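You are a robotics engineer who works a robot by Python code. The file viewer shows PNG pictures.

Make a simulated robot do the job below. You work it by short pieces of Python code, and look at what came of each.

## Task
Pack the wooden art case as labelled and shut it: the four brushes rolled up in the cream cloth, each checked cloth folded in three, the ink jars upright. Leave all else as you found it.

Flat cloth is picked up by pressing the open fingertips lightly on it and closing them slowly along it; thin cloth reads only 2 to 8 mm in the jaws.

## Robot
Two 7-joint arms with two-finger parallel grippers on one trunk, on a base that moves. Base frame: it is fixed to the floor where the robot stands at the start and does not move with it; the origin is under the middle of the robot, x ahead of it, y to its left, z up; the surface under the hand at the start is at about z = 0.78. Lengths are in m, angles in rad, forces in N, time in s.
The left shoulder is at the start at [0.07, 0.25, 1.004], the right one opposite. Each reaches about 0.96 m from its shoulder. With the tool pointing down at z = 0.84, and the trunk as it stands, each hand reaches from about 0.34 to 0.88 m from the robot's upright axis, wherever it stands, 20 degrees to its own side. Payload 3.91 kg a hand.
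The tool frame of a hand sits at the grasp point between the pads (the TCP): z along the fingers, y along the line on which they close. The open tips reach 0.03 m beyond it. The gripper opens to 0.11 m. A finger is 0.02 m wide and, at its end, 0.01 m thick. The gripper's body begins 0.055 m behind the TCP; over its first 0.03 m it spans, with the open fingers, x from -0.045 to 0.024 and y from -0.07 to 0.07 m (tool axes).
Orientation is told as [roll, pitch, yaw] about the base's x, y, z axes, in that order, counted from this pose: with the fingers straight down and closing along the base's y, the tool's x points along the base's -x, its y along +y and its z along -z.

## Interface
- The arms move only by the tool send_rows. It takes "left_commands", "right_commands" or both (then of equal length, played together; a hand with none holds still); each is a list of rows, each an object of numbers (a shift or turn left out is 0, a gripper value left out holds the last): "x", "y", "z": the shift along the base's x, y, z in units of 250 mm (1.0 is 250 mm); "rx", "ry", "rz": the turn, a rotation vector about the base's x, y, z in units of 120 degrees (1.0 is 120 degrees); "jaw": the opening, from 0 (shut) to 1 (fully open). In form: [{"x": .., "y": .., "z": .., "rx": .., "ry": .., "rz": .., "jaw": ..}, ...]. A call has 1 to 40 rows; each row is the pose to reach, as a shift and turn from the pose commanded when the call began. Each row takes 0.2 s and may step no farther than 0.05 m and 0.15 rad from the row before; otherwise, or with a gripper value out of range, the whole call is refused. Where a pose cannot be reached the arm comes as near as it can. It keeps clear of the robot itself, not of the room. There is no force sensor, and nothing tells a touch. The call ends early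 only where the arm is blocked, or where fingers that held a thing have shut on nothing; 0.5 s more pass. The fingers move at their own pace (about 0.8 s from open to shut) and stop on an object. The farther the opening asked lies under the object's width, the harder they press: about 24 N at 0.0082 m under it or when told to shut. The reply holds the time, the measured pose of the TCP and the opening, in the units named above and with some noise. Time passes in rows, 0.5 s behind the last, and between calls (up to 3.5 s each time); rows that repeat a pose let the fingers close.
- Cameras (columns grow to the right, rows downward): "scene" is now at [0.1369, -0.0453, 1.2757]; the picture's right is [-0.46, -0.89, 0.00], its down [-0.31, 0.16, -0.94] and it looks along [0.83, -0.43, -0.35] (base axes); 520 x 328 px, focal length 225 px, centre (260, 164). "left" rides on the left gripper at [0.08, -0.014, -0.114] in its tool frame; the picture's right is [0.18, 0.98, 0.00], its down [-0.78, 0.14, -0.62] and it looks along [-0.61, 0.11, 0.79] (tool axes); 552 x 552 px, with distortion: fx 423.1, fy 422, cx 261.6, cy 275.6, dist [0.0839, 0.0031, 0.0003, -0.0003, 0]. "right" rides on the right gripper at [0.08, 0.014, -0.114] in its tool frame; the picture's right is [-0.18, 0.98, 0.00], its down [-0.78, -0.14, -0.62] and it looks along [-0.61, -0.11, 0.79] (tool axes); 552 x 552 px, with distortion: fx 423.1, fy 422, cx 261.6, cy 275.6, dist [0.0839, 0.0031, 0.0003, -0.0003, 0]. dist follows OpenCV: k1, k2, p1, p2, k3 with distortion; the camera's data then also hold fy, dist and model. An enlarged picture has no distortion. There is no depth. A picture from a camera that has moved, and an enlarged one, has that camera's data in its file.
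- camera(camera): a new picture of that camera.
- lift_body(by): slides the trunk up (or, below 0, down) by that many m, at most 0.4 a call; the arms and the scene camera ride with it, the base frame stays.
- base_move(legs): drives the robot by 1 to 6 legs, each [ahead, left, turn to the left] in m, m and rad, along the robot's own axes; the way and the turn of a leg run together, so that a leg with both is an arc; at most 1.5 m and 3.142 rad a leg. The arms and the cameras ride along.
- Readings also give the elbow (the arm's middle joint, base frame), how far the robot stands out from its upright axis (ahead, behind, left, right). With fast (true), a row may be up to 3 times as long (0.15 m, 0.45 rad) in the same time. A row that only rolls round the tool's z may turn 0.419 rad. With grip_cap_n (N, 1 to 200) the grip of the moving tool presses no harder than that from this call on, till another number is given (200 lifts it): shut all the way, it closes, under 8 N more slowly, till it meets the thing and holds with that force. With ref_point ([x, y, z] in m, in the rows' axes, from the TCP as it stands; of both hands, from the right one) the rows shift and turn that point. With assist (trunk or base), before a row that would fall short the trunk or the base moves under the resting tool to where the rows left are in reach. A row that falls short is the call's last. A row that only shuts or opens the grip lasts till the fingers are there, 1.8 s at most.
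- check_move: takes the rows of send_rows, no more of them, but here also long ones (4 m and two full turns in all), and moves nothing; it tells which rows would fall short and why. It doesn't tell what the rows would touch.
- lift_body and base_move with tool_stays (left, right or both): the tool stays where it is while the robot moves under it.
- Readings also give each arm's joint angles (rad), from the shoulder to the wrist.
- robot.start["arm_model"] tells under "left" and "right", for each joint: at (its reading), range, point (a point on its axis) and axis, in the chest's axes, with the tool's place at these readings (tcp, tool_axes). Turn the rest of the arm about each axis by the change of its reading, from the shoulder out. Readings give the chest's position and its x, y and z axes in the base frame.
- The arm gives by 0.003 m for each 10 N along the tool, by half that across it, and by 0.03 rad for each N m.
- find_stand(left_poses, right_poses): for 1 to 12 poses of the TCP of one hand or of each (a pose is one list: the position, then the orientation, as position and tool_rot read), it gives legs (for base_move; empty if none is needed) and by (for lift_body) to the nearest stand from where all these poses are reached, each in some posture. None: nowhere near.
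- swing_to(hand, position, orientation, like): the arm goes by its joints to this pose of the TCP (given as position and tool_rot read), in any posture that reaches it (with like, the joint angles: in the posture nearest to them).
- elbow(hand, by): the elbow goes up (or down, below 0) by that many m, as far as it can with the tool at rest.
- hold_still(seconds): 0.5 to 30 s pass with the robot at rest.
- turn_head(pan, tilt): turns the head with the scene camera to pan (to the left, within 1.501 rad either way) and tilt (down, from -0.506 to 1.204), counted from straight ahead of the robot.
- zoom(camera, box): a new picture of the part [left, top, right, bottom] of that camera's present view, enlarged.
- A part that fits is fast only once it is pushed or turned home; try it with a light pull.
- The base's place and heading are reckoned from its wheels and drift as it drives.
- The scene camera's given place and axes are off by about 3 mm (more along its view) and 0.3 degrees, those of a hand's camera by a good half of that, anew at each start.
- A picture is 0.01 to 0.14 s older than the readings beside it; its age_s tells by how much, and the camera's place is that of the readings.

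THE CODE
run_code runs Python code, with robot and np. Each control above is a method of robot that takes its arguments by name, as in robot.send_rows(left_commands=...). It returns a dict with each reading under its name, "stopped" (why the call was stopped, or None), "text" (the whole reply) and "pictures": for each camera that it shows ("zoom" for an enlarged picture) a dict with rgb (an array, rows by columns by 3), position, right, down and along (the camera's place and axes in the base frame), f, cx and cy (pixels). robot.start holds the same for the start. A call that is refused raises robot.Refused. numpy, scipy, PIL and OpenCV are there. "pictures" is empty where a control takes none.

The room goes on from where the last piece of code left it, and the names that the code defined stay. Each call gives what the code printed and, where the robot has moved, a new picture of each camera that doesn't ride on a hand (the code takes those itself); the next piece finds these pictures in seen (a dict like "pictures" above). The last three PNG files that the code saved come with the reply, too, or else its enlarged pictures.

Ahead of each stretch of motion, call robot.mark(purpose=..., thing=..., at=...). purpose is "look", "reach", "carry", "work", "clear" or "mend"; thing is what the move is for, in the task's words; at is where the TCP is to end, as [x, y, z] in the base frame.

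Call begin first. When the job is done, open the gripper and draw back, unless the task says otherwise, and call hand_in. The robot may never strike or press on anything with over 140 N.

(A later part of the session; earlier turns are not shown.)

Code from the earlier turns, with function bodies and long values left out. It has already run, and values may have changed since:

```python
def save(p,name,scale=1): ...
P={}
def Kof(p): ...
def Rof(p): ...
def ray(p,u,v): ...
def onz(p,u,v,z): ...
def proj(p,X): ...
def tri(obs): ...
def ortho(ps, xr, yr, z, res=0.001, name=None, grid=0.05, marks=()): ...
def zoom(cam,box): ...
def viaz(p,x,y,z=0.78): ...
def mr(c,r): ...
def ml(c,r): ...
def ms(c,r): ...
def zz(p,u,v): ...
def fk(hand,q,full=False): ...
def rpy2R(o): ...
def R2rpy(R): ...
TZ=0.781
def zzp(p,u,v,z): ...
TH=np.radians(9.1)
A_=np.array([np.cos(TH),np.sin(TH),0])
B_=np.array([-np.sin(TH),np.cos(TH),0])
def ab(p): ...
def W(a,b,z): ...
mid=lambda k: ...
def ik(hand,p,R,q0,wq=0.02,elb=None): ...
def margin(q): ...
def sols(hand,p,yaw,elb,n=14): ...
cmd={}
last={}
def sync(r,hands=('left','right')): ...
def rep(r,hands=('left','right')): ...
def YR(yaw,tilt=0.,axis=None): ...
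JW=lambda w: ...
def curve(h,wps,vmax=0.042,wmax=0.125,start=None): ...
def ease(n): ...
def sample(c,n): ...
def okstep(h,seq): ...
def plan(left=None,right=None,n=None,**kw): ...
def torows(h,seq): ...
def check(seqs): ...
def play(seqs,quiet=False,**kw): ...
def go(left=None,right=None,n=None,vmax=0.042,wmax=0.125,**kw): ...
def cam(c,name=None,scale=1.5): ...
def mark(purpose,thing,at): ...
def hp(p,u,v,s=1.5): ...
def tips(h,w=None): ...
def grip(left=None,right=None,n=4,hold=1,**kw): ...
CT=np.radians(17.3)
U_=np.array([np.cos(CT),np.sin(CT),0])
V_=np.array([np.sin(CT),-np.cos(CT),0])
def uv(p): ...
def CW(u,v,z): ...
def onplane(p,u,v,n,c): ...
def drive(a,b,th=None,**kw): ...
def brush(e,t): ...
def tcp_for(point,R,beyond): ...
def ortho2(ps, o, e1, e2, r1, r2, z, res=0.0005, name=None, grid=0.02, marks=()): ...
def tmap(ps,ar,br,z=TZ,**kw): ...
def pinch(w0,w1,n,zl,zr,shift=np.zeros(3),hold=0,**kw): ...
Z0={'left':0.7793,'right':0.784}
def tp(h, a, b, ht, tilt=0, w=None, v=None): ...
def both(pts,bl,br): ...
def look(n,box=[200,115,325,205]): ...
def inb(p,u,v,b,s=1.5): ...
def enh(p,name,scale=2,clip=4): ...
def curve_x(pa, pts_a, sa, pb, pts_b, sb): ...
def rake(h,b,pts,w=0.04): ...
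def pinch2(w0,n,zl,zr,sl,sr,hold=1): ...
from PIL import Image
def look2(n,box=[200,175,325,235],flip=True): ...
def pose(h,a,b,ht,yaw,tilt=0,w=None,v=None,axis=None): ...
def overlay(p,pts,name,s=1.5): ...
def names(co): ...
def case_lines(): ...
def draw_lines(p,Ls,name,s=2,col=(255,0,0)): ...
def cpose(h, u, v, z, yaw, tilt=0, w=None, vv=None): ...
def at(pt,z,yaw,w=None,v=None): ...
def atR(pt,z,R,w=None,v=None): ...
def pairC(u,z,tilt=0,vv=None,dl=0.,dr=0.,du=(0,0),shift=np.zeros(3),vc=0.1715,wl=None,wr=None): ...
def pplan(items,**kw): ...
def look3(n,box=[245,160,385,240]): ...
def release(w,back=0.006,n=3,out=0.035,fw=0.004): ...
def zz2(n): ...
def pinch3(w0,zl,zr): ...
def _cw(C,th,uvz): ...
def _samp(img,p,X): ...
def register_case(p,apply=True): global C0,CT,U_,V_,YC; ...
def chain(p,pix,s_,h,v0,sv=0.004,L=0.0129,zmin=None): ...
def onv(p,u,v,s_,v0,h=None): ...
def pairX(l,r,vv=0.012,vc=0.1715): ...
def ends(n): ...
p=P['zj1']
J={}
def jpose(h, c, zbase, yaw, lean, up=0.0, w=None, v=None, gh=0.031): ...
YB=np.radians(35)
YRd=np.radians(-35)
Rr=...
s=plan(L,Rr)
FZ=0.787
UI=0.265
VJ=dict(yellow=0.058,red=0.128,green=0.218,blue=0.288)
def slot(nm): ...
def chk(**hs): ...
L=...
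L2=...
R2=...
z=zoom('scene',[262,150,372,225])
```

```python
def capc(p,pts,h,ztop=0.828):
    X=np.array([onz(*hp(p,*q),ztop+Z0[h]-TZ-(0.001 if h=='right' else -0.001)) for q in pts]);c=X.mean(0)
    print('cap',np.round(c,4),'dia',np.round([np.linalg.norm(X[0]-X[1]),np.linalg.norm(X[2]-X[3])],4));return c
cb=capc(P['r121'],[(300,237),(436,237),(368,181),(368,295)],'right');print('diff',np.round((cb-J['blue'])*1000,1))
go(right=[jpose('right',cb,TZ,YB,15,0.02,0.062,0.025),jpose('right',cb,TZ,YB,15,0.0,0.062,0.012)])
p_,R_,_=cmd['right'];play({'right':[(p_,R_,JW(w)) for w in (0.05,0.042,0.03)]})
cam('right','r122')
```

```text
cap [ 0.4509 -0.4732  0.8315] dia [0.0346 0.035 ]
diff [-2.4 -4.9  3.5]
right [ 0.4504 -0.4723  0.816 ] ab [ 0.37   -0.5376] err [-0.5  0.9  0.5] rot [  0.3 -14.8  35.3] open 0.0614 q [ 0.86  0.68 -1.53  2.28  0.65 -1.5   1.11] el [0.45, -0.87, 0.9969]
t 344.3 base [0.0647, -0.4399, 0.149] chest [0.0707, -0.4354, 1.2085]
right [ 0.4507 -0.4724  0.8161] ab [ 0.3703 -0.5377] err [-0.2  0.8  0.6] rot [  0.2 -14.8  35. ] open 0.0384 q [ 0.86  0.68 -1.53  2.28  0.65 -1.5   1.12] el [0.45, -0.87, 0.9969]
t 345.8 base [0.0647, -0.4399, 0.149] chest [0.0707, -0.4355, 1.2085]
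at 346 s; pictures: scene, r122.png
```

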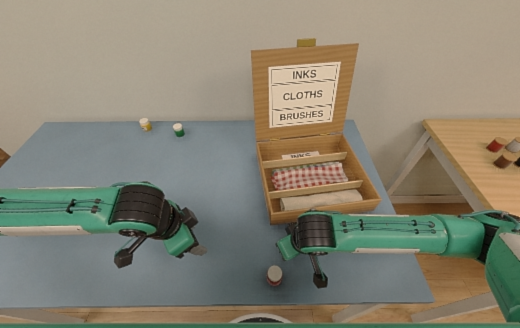

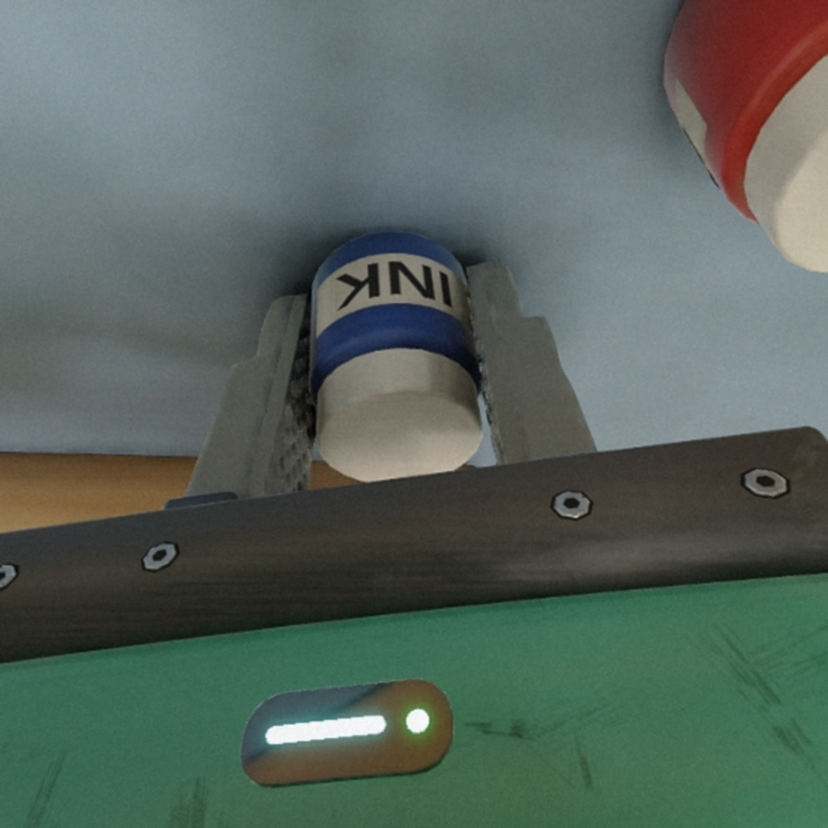

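```python
mid=CW(0.08,0.17,0)
Rr=[jpose('right',cb,TZ,YB,15,0.04,None,0.025),jpose('right',cb+U_*0.025+V_*0.02,TZ,YB-0.03,15,0.092),jpose('right',CW(0.19,0.25,0),FZ,CT+0.04,15,0.088),jpose('right',slot('blue'),FZ,CT,15,0.052,None,0.025)]
L=[jpose('left',J['red']+B_*0.12+A_*0.035,TZ,YRd-0.12,15,0.11,0.062,0.012),jpose('left',J['red'],TZ,YRd,15,0.065,0.062,0.02)]
s=plan(L,Rr);check(s)
print([round(float(np.linalg.norm(l[0]-r[0])),3) for l,r in zip(s['left'],s['right'])])
print([tuple(np.round(uv(r[0]),3)) for r in s['right']])
mark('carry','blue ink jar',jpose('right',slot('blue'),FZ,CT,15)[0])
play(s)
cam('left','l123');p=cam('right');P['r123']=p;draw_lines(p,case_lines(),'r123.png',1.5)
z=zoom('scene',[255,125,365,195]);P['z123']=z;save(z,'z123.png',2)
```

```text
16 rows: every row is in reach
[0.271, 0.258, 0.245, 0.25, 0.264, 0.288, 0.318, 0.354, 0.39, 0.423, 0.451, 0.471, 0.489, 0.504, 0.514, 0.518]
[(np.float64(-0.087), np.float64(0.048), np.float64(0.824)), (np.float64(-0.087), np.float64(0.048), np.float64(0.844)), (np.float64(-0.081), np.float64(0.053), np.float64(0.88)), (np.float64(-0.059), np.float64(0.07), np.float64(0.908)), (np.float64(-0.033), np.float64(0.091), np.float64(0.908)), (np.float64(0.0), np.float64(0.116), np.float64(0.909)), (np.float64(0.037), np.float64(0.144), np.float64(0.909)), (np.float64(0.076), np.float64(0.174), np.float64(0.909)), (np.float64(0.115), np.float64(0.201), np.float64(0.909)), (np.float64(0.151), np.float64(0.226), np.float64(0.91)), (np.float64(0.182), np.float64(0.245), np.float64(0.91)), (np.float64(0.206), np.float64(0.259), np.float64(0.908)), (np.float64(0.228), np.float64(0.271), np.float64(0.899)), (np.float64(0.248), np.float64(0.281), np.float64(0.887)), (np.float64(0.26), np.float64(0.286), np.float64(0.878)),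 (np.float64(0.265), np.float64(0.288), np.float64(0.874))]
left [ 0.3683 -0.4288  0.8752] ab [ 0.2958 -0.4817] err [-0.3  0.8  0.7] rot [  0.1 -14.8 -35.3] open 0.0621 q [ 1.05  0.26 -1.69  2.31  0.78 -1.65  1.24] el [0.423, -0.0469, 1.013]
right [ 0.8578 -0.5984  0.8743] ab [ 0.7524 -0.7265] err [-0.2 -0.2  0.8] rot [  0.1 -14.7  17.5] open 0.0384 q [ 1.16  0.61 -1.24  1.22  1.13 -1.3   0.42] el [0.5141, -0.8389, 1.0811]
t 350.2 base [0.0647, -0.4399, 0.149] chest [0.0722, -0.437, 1.2094]
at 350 s; pictures: scene, l123.png, r123.png, z123.png
```

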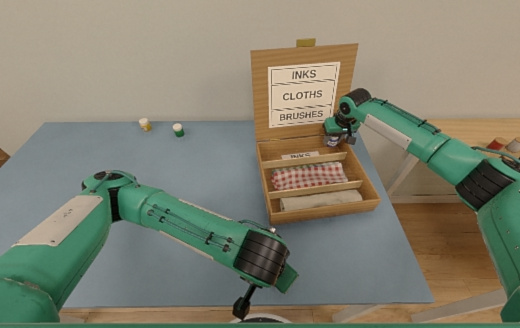

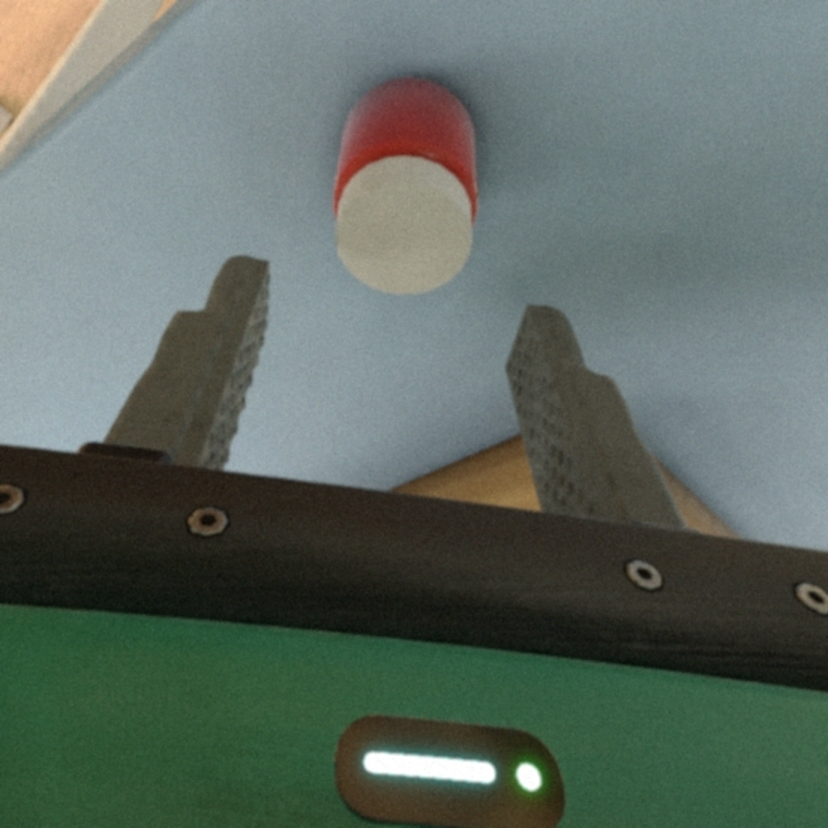

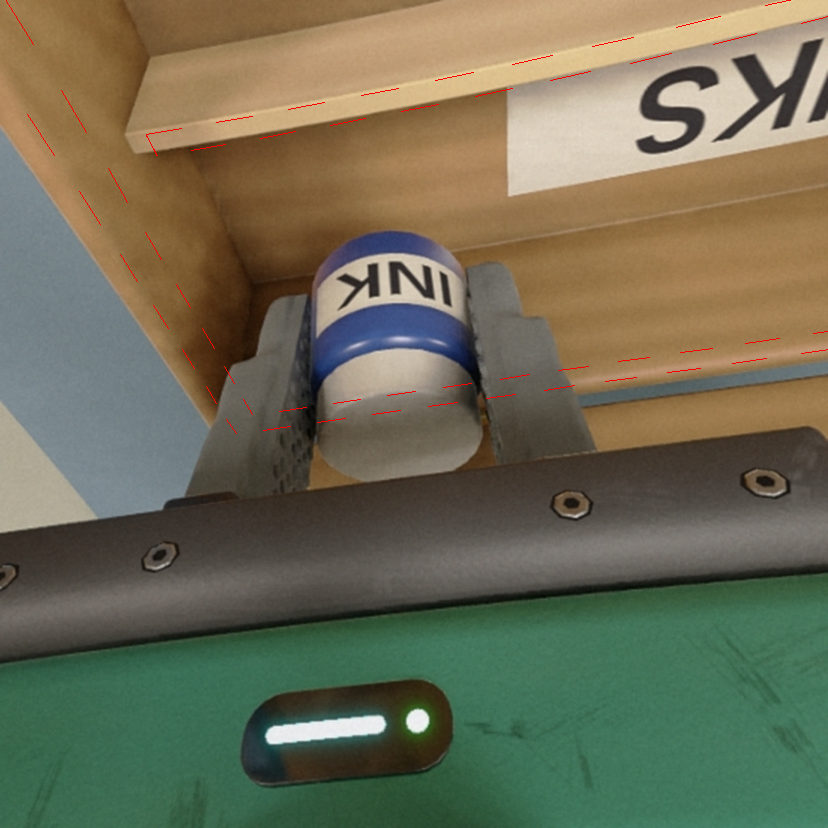

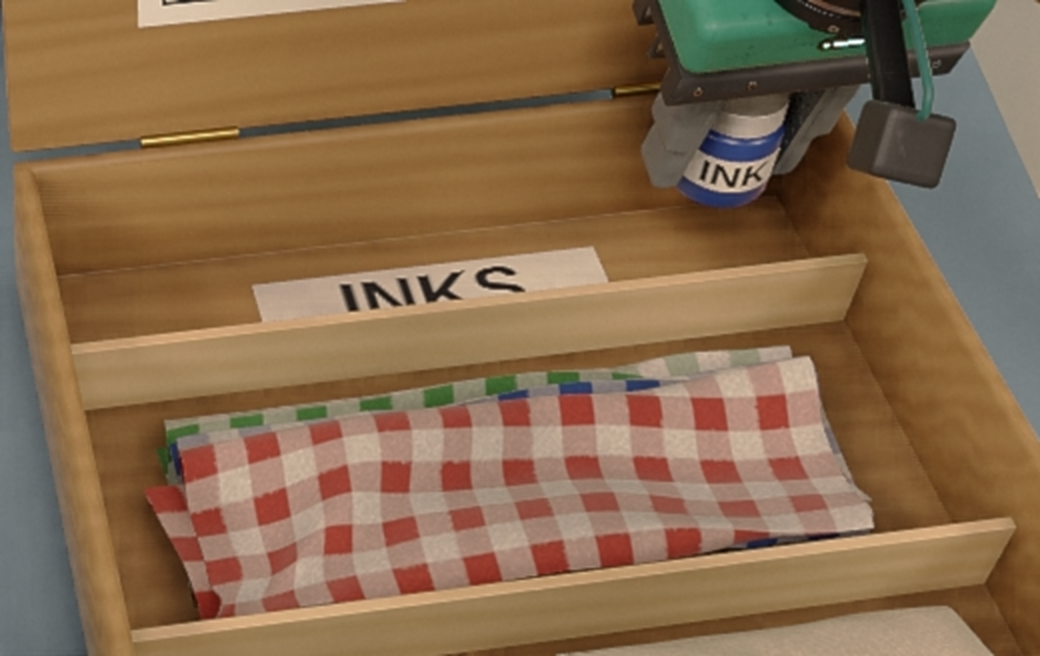

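```python
cr=capc(P['l123'],[(336,234),(473,234),(405,177),(404,294)],'left');print('diff',np.round((cr-J['red'])*1000,1))
Rr=[jpose('right',slot('blue'),FZ,CT,15,0.015,None,0.02),jpose('right',slot('blue'),FZ,CT,15,-0.001,None,0.006)]
L=[jpose('left',cr,TZ,YRd,15,0.02,0.062,0.025),jpose('left',cr,TZ,YRd,15,0.0,0.062,0.01)]
go(L,Rr)
cam('left','l124');cam('right','r124')
```

```text
cap [ 0.3664 -0.4277  0.8255] dia [0.0358 0.0368]
diff [-2.2  2.  -2.5]
left [ 0.3655 -0.4269  0.8097] ab [ 0.2934 -0.4793] err [-0.9  0.8  0.2] rot [  0.2 -14.9 -35.3] open 0.0621 q [ 0.98  0.29 -1.8   2.22  0.64 -1.53  1.21] el [0.4019, -0.0369, 0.988]
right [ 0.8578 -0.5978  0.8241] ab [ 0.7525 -0.7259] err [-0.2  0.4  3.6] rot [  0.1 -14.9  17.5] open 0.0384 q [ 1.1   0.58 -1.25  1.15  1.09 -1.22  0.39] el [0.511, -0.828, 1.059]
t 351.9 base [0.0647, -0.4399, 0.149] chest [0.071, -0.4368, 1.2091]
at 352 s; pictures: scene, l124.png, r124.png
```

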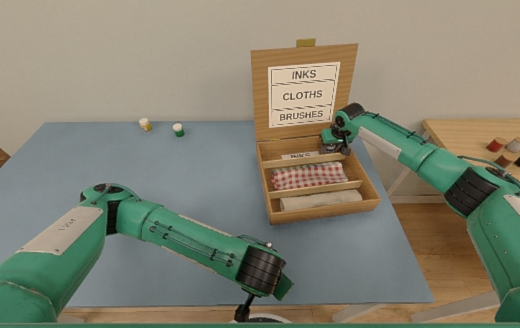

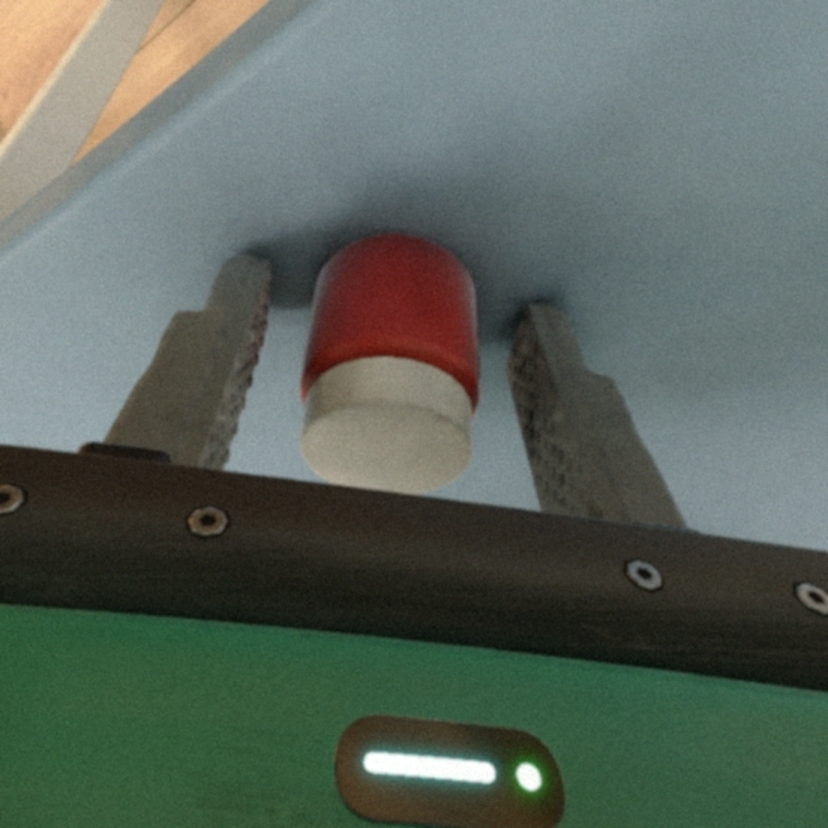

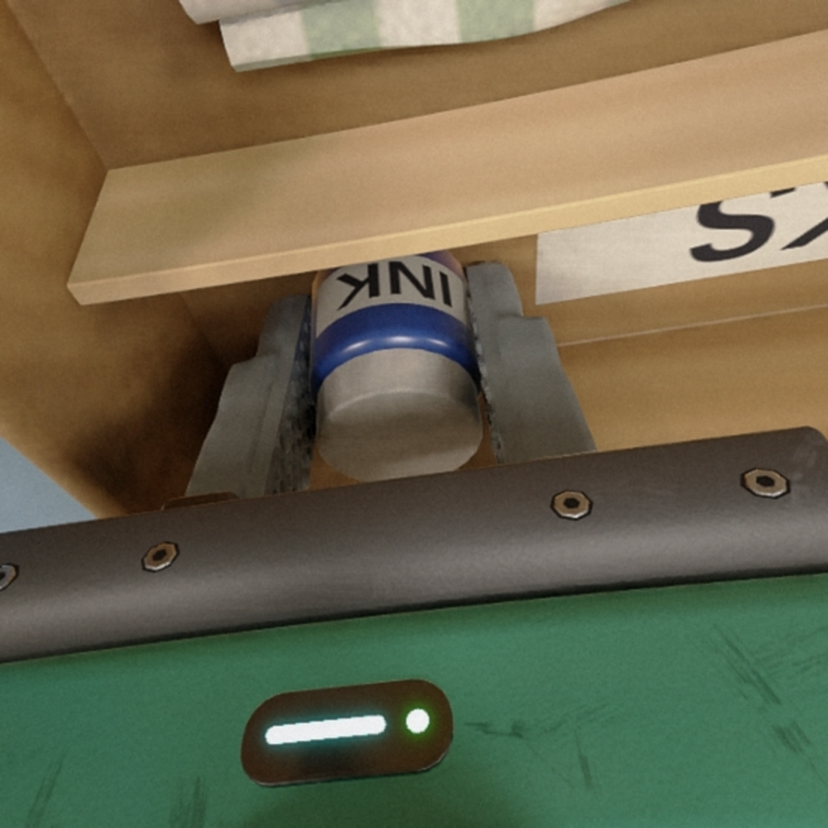

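```python
pl_,Rl_,_=cmd['left'];pr_,Rr_,_=cmd['right']
mark('clear','blue ink jar',pr_+[0,0,0.06])
play({'left':[(pl_,Rl_,JW(w)) for w in (0.05,0.042,0.03)],'right':[(pr_+[0,0,0.002],Rr_,JW(w)) for w in (0.04,0.046,0.051)]})
Rr=[jpose('right',slot('blue'),FZ,CT,15,0.05,0.051,0.018),jpose('right',CW(0.24,0.292,0),FZ,CT,17,0.09,0.055,0.018),jpose('right',CW(0.16,0.31,0),FZ,CT+0.03,22,0.11,0.062,0.012)]
L=[jpose('left',cr,TZ,YRd,15,0.04,None,0.025),jpose('left',cr+U_*0.05+V_*0.025,TZ,YRd+0.15,15,0.092),jpose('left',CW(0.17,0.10,0),FZ,CT-0.15,15,0.088),jpose('left',slot('red'),FZ,CT,15,0.052,None,0.025)]
s=plan(L,Rr);c=check(s)
print([round(float(np.linalg.norm(l[0]-r[0])),3) for l,r in zip(s['left'],s['right'])])
print([np.round(uv(r[0]),3).tolist() for r in s['left']])
if 'every row' in c['text']:
    mark('carry','red ink jar',jpose('left',slot('red'),FZ,CT,15)[0])
    play(s)
    p=cam('left');P['l125']=p;draw_lines(p,case_lines(),'l125.png',1.5);cam('right','r125')
```

```text
left [ 0.3663 -0.4266  0.8099] ab [ 0.2942 -0.4792] err [-0.1  1.1  0.4] rot [ -0.4 -15.  -35.2] open 0.0389 q [ 0.98  0.3  -1.79  2.22  0.64 -1.52  1.21] el [0.4011, -0.0349, 0.9881]
right [ 0.8576 -0.5977  0.8227] ab [ 0.7523 -0.7258] err [-0.4  0.5  0.2] rot [  0.2 -14.8  17. ] open 0.0515 q [ 1.1   0.58 -1.25  1.15  1.09 -1.22  0.4 ] el [0.51, -0.828, 1.058]
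t 353.2 base [0.0647, -0.4399, 0.149] chest [0.0719, -0.437, 1.209]
16 rows: every row is in reach
[0.52, 0.52, 0.509, 0.471, 0.43, 0.382, 0.333, 0.288, 0.249, 0.219, 0.202, 0.195, 0.197, 0.206, 0.215, 0.22]
[[-0.154, -0.02, 0.819], [-0.154, -0.02, 0.84], [-0.144, -0.015, 0.872], [-0.109, 0.003, 0.901], [-0.073, 0.017, 0.902], [-0.032, 0.032, 0.903], [0.013, 0.048, 0.903], [0.058, 0.063, 0.903], [0.102, 0.078, 0.903], [0.141, 0.091, 0.904], [0.173, 0.101, 0.904], [0.201, 0.109, 0.9], [0.225, 0.117, 0.891], [0.247, 0.123, 0.88], [0.26, 0.127, 0.871], [0.265, 0.128, 0.868]]
left [ 0.8105 -0.445   0.8673] ab [ 0.7299 -0.5676] err [-0.2  0.4 -0.2] rot [  0.1 -14.9  17.2] open 0.0389 q [ 1.23 -0.19 -1.35  0.74  0.91 -1.38  1.09] el [0.4791, -0.218, 1.085]
right [ 0.7637 -0.6502  0.9321] ab [ 0.6513 -0.7628] err [-0.5  0.1  0.6] rot [  0.  -21.8  19.1] open 0.0605 q [ 1.12  0.94 -1.21  1.74  1.1  -1.28  0.59] el [0.4449, -0.9478, 1.105]
t 357.0 base [0.0647, -0.4399, 0.149] chest [0.0727, -0.4379, 1.2095]
at 357 s; pictures: scene, l125.png, r125.png
```

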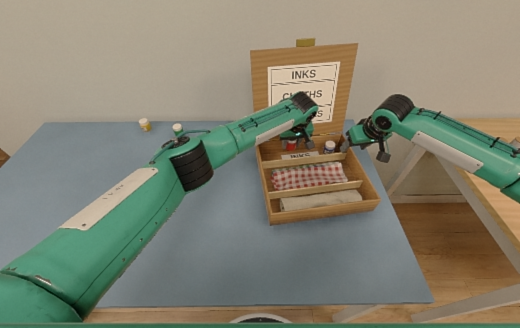

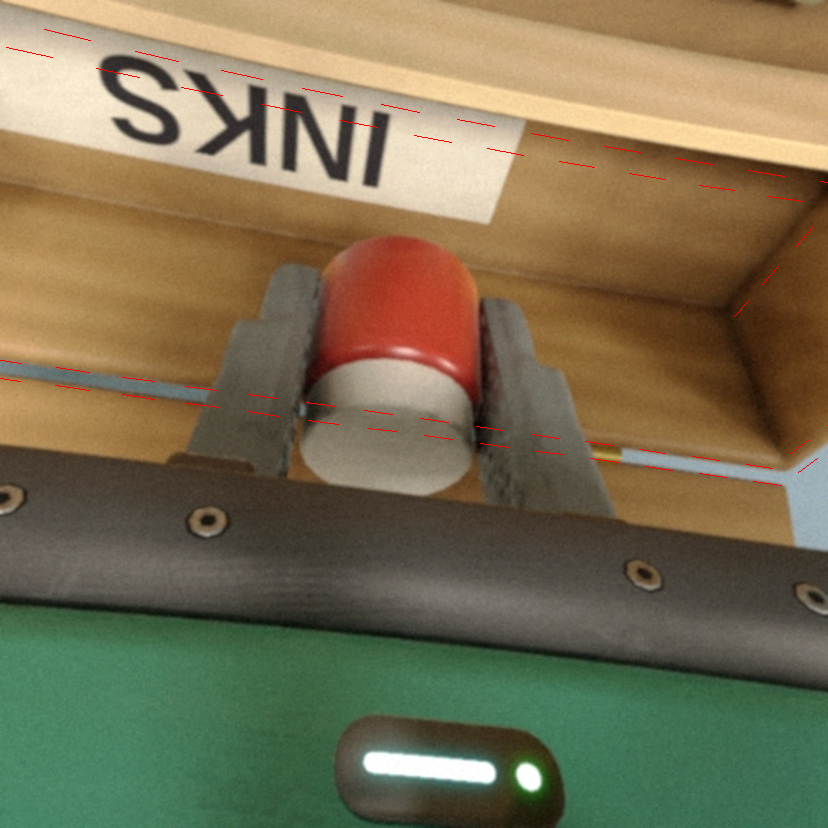

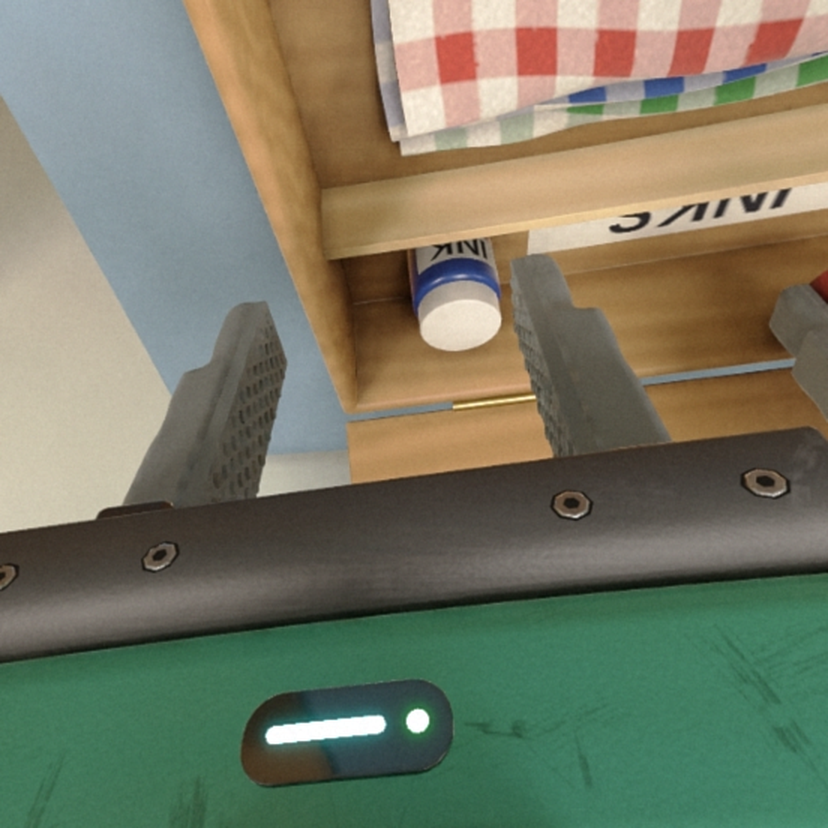

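```python
p=P['l125']
for dz in (-0.0045,-0.002,0.0):
    print('dz',dz,'back floor',[uv(onz(*hp(p,*q),0.787+dz))[:2] for q in [(0,180),(300,238),(730,308)]],'divider back edge',[uv(onz(*hp(p,*q),0.823+dz))[:2] for q in [(130,35),(525,120),(828,172)]],'rim corner',uv(onz(*hp(p,783,458),0.847+dz))[:2])
p=P['r123']
for dz in (0.003,0.006):
    print('R dz',dz,'back floor',[uv(onz(*hp(p,*q),0.787+dz))[:2] for q in [(253,285),(828,186)]],'divider back edge',[uv(onz(*hp(p,*q),0.823+dz))[:2] for q in [(135,153),(507,90),(828,22)]])
p=P['r125']
print('blue now',uv(capc(p,[(419,322),(501,318),(459,290),(460,351)],'right',0.834)))
```

```text
dz -0.0045 back floor [array([0.2954, 0.2479]), array([0.2963, 0.1573]), array([0.2965, 0.0052])] divider back edge [array([0.2264, 0.1899]), array([0.2267, 0.1073]), array([0.227 , 0.0374])] rim corner [0.3013 0.0032]
dz -0.002 back floor [array([0.2934, 0.2464]), array([0.2944, 0.1571]), array([0.2945, 0.0072])] divider back edge [array([0.2252, 0.189 ]), array([0.2255, 0.108 ]), array([0.2257, 0.0393])] rim corner [0.2981 0.0063]
dz 0.0 back floor [array([0.2919, 0.2452]), array([0.2928, 0.1569]), array([0.2929, 0.0088])] divider back edge [array([0.2242, 0.1883]), array([0.2245, 0.1085]), array([0.2247, 0.0408])] rim corner [0.2956 0.0087]
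R dz 0.003 back floor [array([0.2994, 0.3392]), array([0.3003, 0.1531])] divider back edge [array([0.229 , 0.3381]), array([0.2305, 0.2549]), array([0.2314, 0.1927])]
R dz 0.006 back floor [array([0.297 , 0.3381]), array([0.2979, 0.1552])] divider back edge [array([0.2274, 0.3367]), array([0.2289, 0.2553]), array([0.2299, 0.1945])]
cap [ 0.8545 -0.5991  0.8375] dia [0.0353 0.0419]
blue now [0.2615 0.2878 0.8375]
at 357 s; pictures: none, as the robot has not moved
```

```python
sl=CW(0.2615,VJ['red'],0)
go(left=[jpose('left',sl,FZ,CT,15,0.03,None,0.015),jpose('left',sl,FZ,CT,15,0.012,None,0.015),jpose('left',sl,FZ,CT,15,-0.001,None,0.006)])
cam('left','l126')
```

```text
left [ 0.8077 -0.446   0.8148] ab [ 0.727  -0.5681] err [0.4 0.4 0.3] rot [  0.1 -14.9  17.1] open 0.0389 q [ 1.17 -0.23 -1.36  0.64  0.87 -1.29  1.06] el [0.4678, -0.2349, 1.0631]
t 358.7 base [0.0647, -0.4399, 0.149] chest [0.0723, -0.4379, 1.2096]
at 359 s; pictures: scene, l126.png
```

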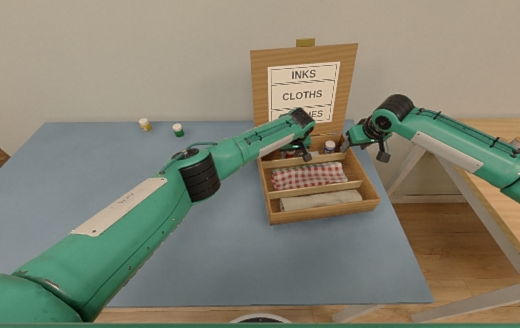

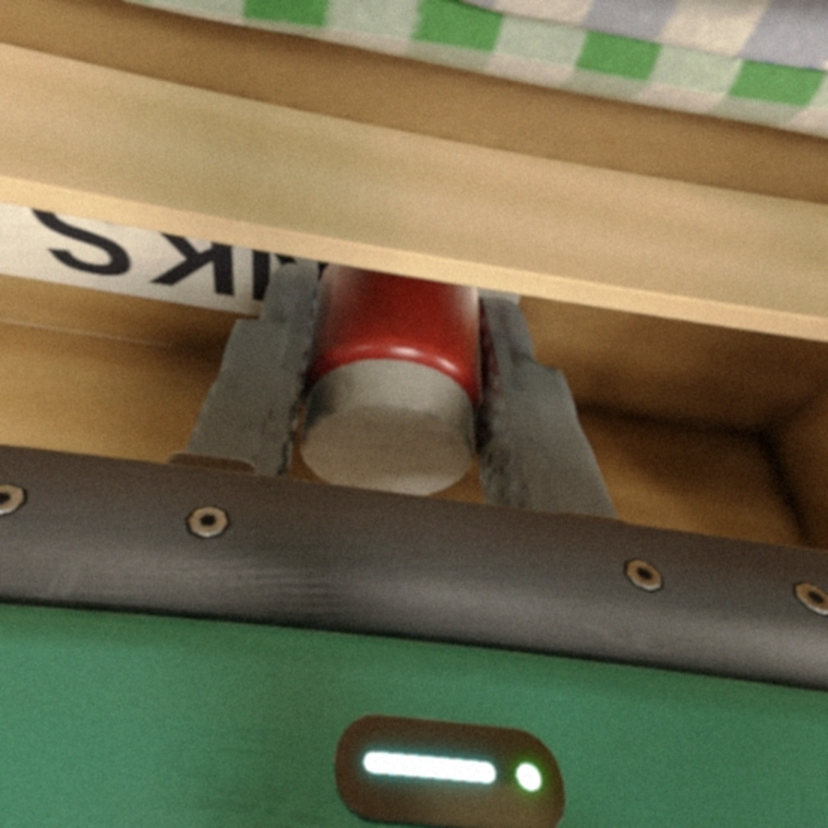

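```python
p_,R_,_=cmd['left'];pd=p_-[0,0,0.002]
r=play({'left':[(pd,R_,cmd['left'][2])]})
mark('clear','red ink jar',p_+[0,0,0.06])
play({'left':[(pd+[0,0,0.001],R_,JW(w)) for w in (0.04,0.046,0.051)]},quiet=True)
go(left=[jpose('left',sl,FZ,CT,15,0.05,0.051,0.018),jpose('left',CW(0.235,0.115,0),FZ,CT-0.05,18,0.09,0.055,0.025),jpose('left',CW(0.185,0.06,0),FZ,TH-0.1,25,0.11,0.062,0.03)])
z=zoom('scene',[125,105,200,150]);P['zj2']=z;save(z,'zj2.png',2)
cam('left','l127')
```

```text
left [ 0.8081 -0.4462  0.8147] ab [ 0.7274 -0.5684] err [0.8 0.2 2.2] rot [  0.  -14.9  17.2] open 0.0386 q [ 1.17 -0.23 -1.36  0.63  0.87 -1.29  1.06] el [0.4679, -0.2361, 1.0629]
t 359.0 base [0.0647, -0.4399, 0.149] chest [0.072, -0.438, 1.2092]
left [ 0.7135 -0.4037  0.9253] ab [ 0.6407 -0.5115] err [-0.7  0.3 -0.2] rot [ -0.1 -24.8   3.3] open 0.0605 q [ 1.23  0.17 -1.41  1.52  0.82 -1.49  1.22] el [0.4641, -0.0759, 1.078]
t 362.2 base [0.0647, -0.4399, 0.149] chest [0.0726, -0.4376, 1.2089]
at 362 s; pictures: scene, zj2.png, l127.png
```

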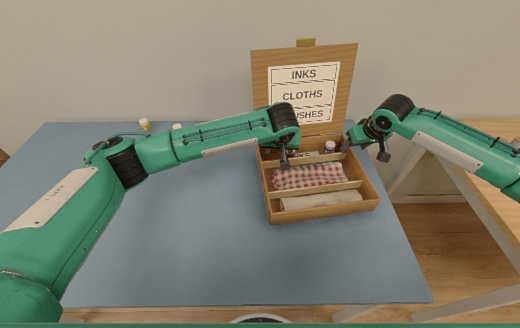

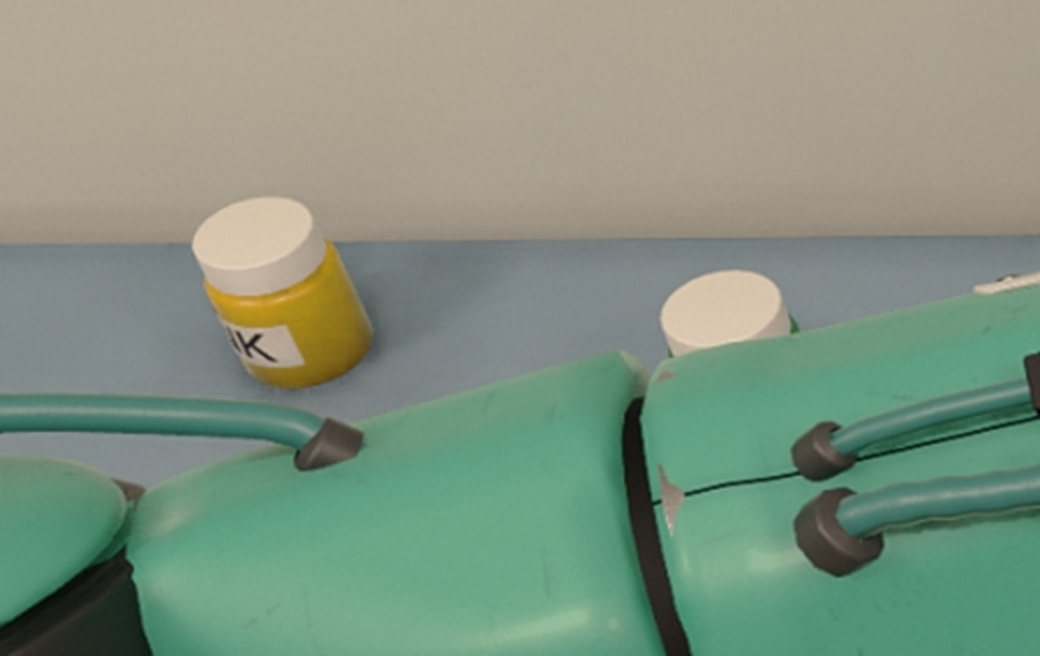

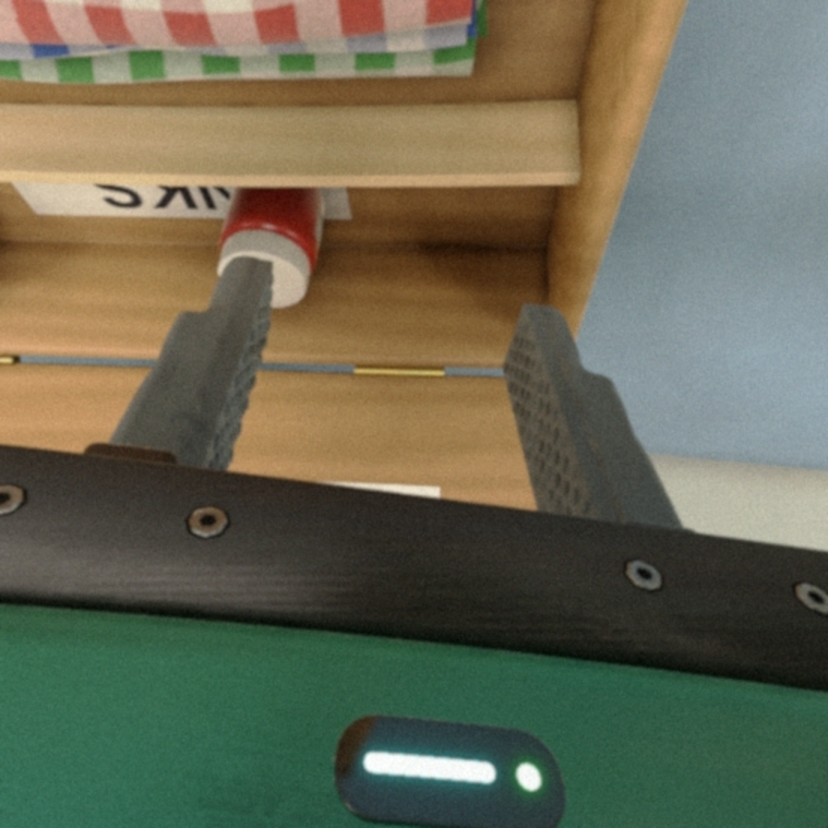

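```python
p=P['zj2']
J['yellow']=zzp(p,253,233,0.828);J['green']=zzp(p,722,311,0.828)
print(ab(J['yellow']),ab(J['green']),'wall',ab(zzp(p,500,240,0.781)),'edge',ab(onz(P['s120'],300/2.2,676/2.2,0.781)))
bnow=ab(np.array(last['robot x, y, heading']));print(bnow)
for (ba,bb,lean,dzt) in [(0.04,-0.05,28,0.0),(0.04,-0.05,32,0.0),(0.04,-0.05,28,0.06)]:
    sh=-((ba-bnow[0])*A_+(bb-bnow[1])*B_)+[0,0,dzt]
    def S(q): return (q[0]+sh,)+q[1:]
    YY=TH-np.radians(12);YG=TH+np.radians(12)
    print(ba,bb,lean,dzt)
    chk(left=[S(jpose('left',J['yellow'],TZ,YY,lean,0.06,0.06)),S(jpose('left',J['yellow'],TZ,YY,lean,0,0.06))],right=[S(jpose('right',J['green'],TZ,YG,lean,0.06,0.06)),S(jpose('right',J['green'],TZ,YG,lean,0,0.06))])
```

```text
[0.917  0.0503] [ 0.8772 -0.1045] wall [0.9727 0.0046] edge [ 0.2335 -0.1386]
[-0.0057 -0.4446]
0.04 -0.05 28 0.0
every row is in reach
0.04 -0.05 32 0.0
every row is in reach
0.04 -0.05 28 0.06
every row is in reach
at 362 s; pictures: scene
```

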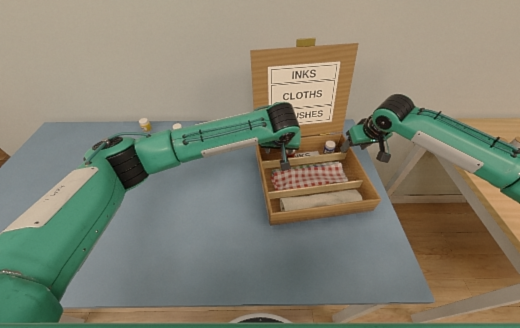

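```python
mark('reach','yellow and green ink jars',J['green'])
r=drive(0.04,-0.045)
z=zoom('scene',[200,105,300,160]);P['zj3']=z;save(z,'zj3.png',2)
```

```text
left [6.983e-01 3.000e-04 9.254e-01] ab [ 0.6896 -0.1101] err [0. 0. 0.] rot [  0.  -24.7   3.8] open 0.0605 q [ 1.23  0.17 -1.41  1.52  0.82 -1.5   1.22] el [0.4469, 0.326, 1.0782]
right [ 0.7503 -0.2459  0.9316] ab [ 0.702  -0.3615] err [0. 0. 0.] rot [  0.1 -21.7  19.5] open 0.0605 q [ 1.12  0.94 -1.21  1.74  1.1  -1.28  0.59] el [0.434, -0.5461, 1.105]
t 364.8 base [0.0494, -0.0354, 0.156] chest [0.0575, -0.0385, 1.2088]
leg [0.044 0.4   0.01 ] base ab [ 0.0432 -0.0428]
at 365 s; pictures: scene, zj3.png
```

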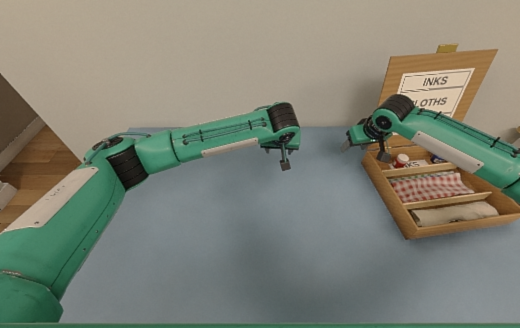

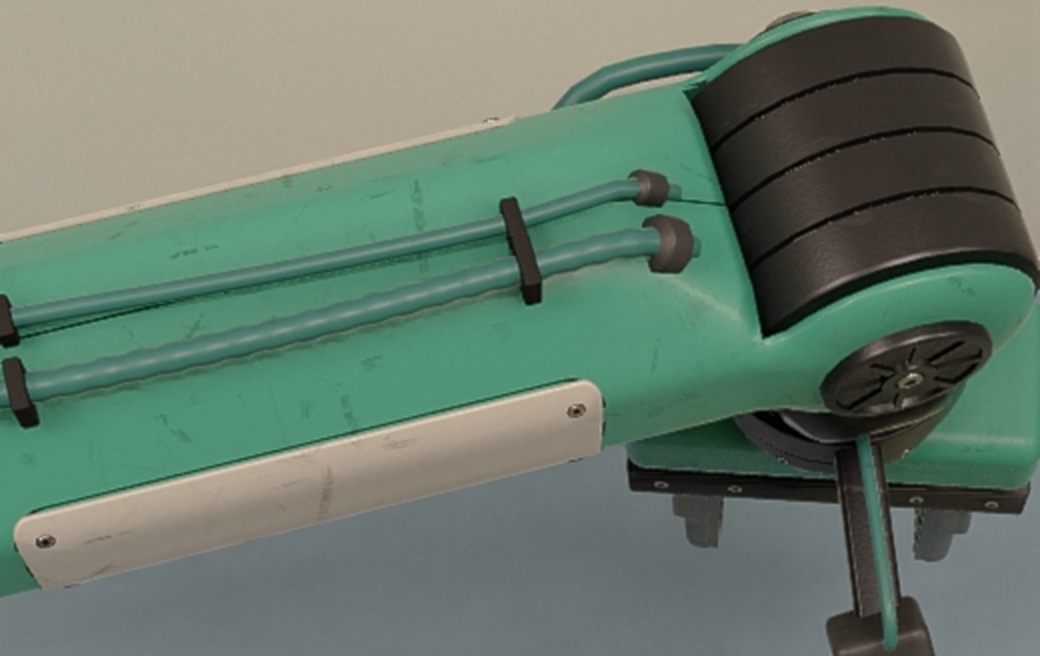

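```python
YY=TH-np.radians(12);YG=TH+np.radians(12);LE=30
def hd(y): return np.array([np.cos(y),np.sin(y),0])
def far(h,c,zb,yaw,back=0.,up=0.,w=None,v=None): return jpose(h,c-hd(yaw)*(0.005+back),zb,yaw,LE,up,w,v,gh=0.036)
L=[far('left',J['yellow']-B_*0.02,TZ,YY+0.03,0.12,0.085,0.062),far('left',J['yellow'],TZ,YY,0.04,0.05,0.062)]
Rr=[far('right',J['green']-B_*0.04,TZ,YG,0.11,0.085,0.062),far('right',J['green'],TZ,YG,0.04,0.05,0.062)]
s=plan(L,Rr);c=check(s)
print([round(float(np.linalg.norm(l[0]-r[0])),3) for l,r in zip(s['left'],s['right'])])
if 'every row' in c['text']:
    mark('reach','yellow and green ink jars',far('right',J['green'],TZ,YG)[0])
    play(s)
    cam('left','l128');cam('right','r128')
```

```text
9 rows: every row is in reach
[0.253, 0.255, 0.253, 0.246, 0.235, 0.217, 0.199, 0.185, 0.178]
left [0.8523 0.1991 0.8642] ab [0.8731 0.0618] err [-0.3  2.1 -0.3] rot [ -0.4 -30.1  -2.5] open 0.0605 q [ 1.2   0.3  -1.35  1.02  0.94 -1.02  0.58] el [0.427, 0.376, 1.074]
right [0.8403 0.0212 0.8711] ab [ 0.8331 -0.112 ] err [-0.4  1.9  0.6] rot [ -0.2 -29.8  21. ] open 0.0605 q [ 1.15  0.28 -1.29  1.17  0.81 -1.13  0.7 ] el [0.5271, -0.3109, 1.0551]
t 367.1 base [0.0494, -0.0353, 0.156] chest [0.0582, -0.0357, 1.2093]
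at 367 s; pictures: scene, l128.png, r128.png
```

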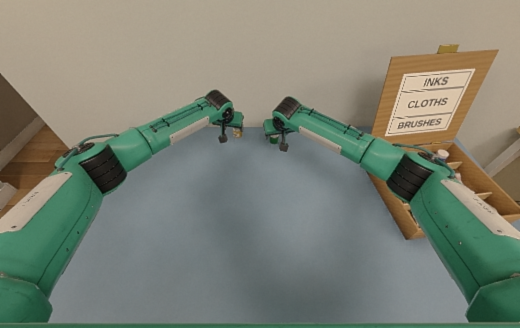

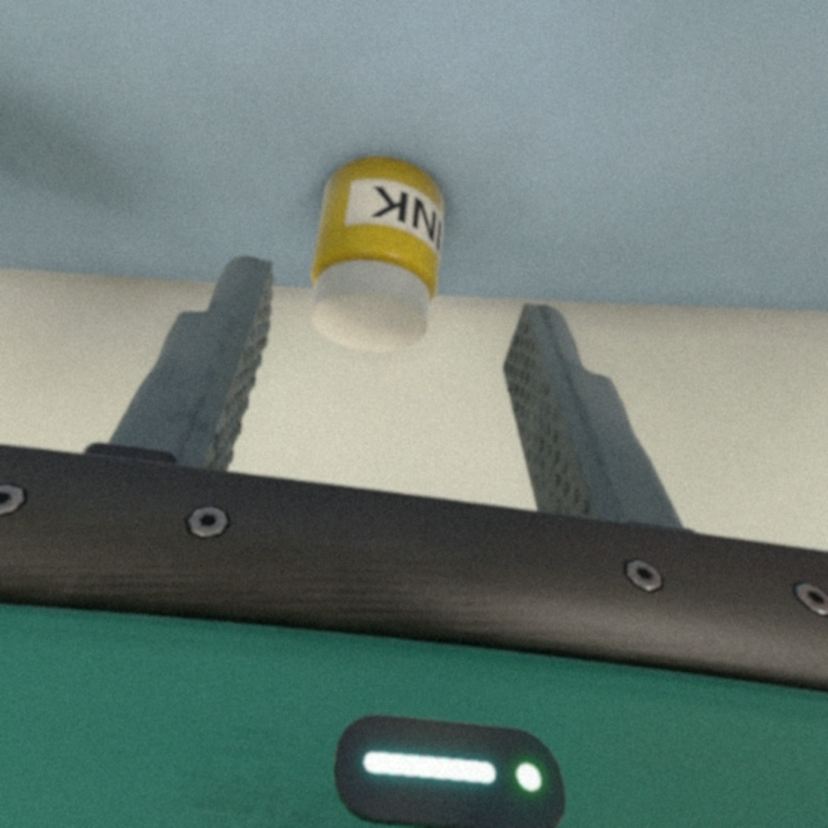

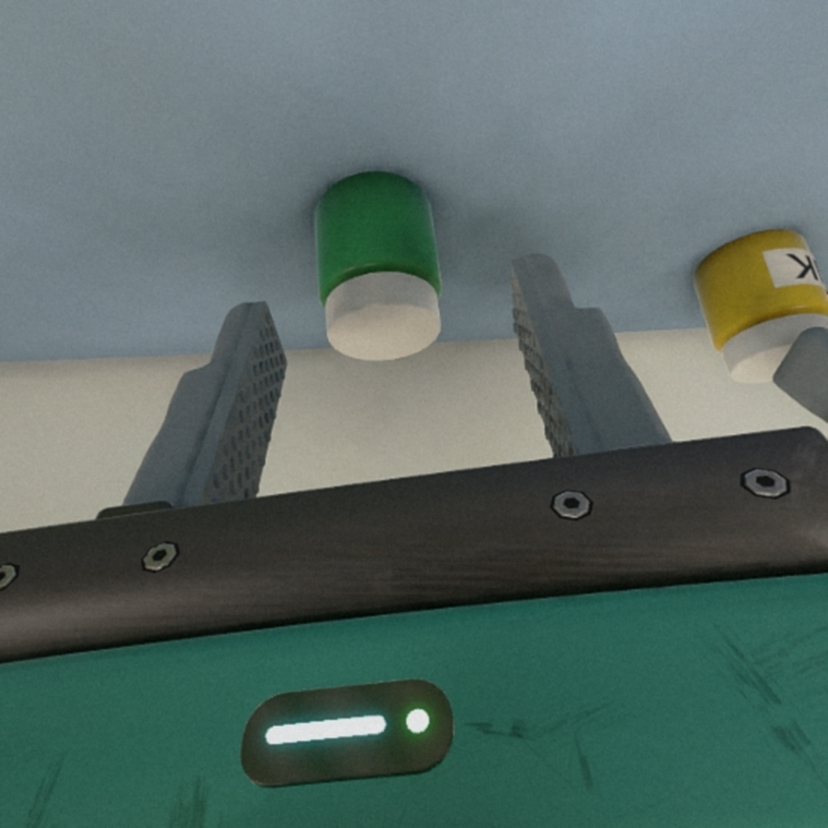

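```python
def jarfit(p,h,foot,capc_,dz):
    F=onz(*hp(p,*foot),TZ+dz+0.002);d=F-p['position'];d[2]=0;d/=np.linalg.norm(d);c1=F+d*0.0195
    c2=onz(*hp(p,*capc_),0.828+dz)
    print(h,'foot',ab(c1),'cap',ab(c2));return (c1+c2)/2
cy=jarfit(P['l128'],'left',(385,156),(369,321),-0.0035);cg=jarfit(P['r128'],'right',(372,171),(384,330),0.004)
print(ab(cy),ab(cg),'wall L',ab(onz(*hp(P['l128'],470,296),TZ-0.0035)))
L=[far('left',cy,TZ,YY,0.012,0.016,0.06,0.02),far('left',cy,TZ,YY,0,0,0.06,0.01)]
Rr=[far('right',cg,TZ,YG,0.012,0.016,0.06,0.02),far('right',cg,TZ,YG,0,0,0.06,0.01)]
s=plan(L,Rr);c=check(s);print(np.linalg.norm(L[-1][0]-Rr[-1][0]))
```

```text
left foot [0.9123 0.0471] cap [0.9123 0.0485]
right foot [ 0.8782 -0.1078] cap [ 0.8769 -0.1089]
[0.9123 0.0478] [ 0.8775 -0.1083] wall L [0.9679 0.08  ]
6 rows: every row is in reach
0.16212146987647888
at 367 s; pictures: scene
```

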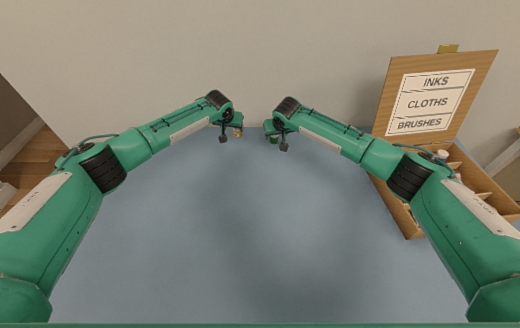

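```python
play(s)
seqs={h:[(cmd[h][0],cmd[h][1],JW(w)) for w in (0.05,0.042,0.03)] for h in ('left','right')}
play(seqs)
a1=cam('left');a2=cam('right');P['l129']=a1;P['r129']=a2
Image.fromarray(np.hstack([a1['rgb'],a2['rgb']])).resize((1380,690),Image.LANCZOS).save('lr129.png')
```

```text
left [0.8881 0.1934 0.8145] ab [0.9075 0.0505] err [-0.2  1.6  0. ] rot [ -0.4 -30.1  -2.4] open 0.0605 q [ 1.18  0.13 -1.32  0.67  0.97 -0.88  0.42] el [0.444, 0.3111, 1.0612]
right [0.8788 0.0323 0.8209] ab [ 0.8728 -0.1071] err [-0.1  2.3  0.4] rot [ -0.2 -29.9  21. ] open 0.0605 q [ 1.13  0.15 -1.28  0.86  0.82 -0.99  0.56] el [0.524, -0.2592, 1.0449]
t 369.4 base [0.0494, -0.0353, 0.156] chest [0.0583, -0.0356, 1.2092]
left [0.8879 0.1933 0.8149] ab [0.9073 0.0504] err [-0.4  1.5  0.4] rot [ -0.4 -29.9  -2.9] open 0.0384 q [ 1.18  0.13 -1.32  0.67  0.98 -0.88  0.4 ] el [0.444, 0.3111, 1.0612]
right [0.879  0.0316 0.8212] ab [ 0.8729 -0.1078] err [0.1 1.6 0.7] rot [ -0.2 -30.2  21. ] open 0.0386 q [ 1.13  0.16 -1.28  0.87  0.82 -0.98  0.56] el [0.524, -0.261, 1.044]
t 370.8 base [0.0494, -0.0353, 0.156] chest [0.0583, -0.0356, 1.2092]
at 371 s; pictures: scene, lr129.png
```

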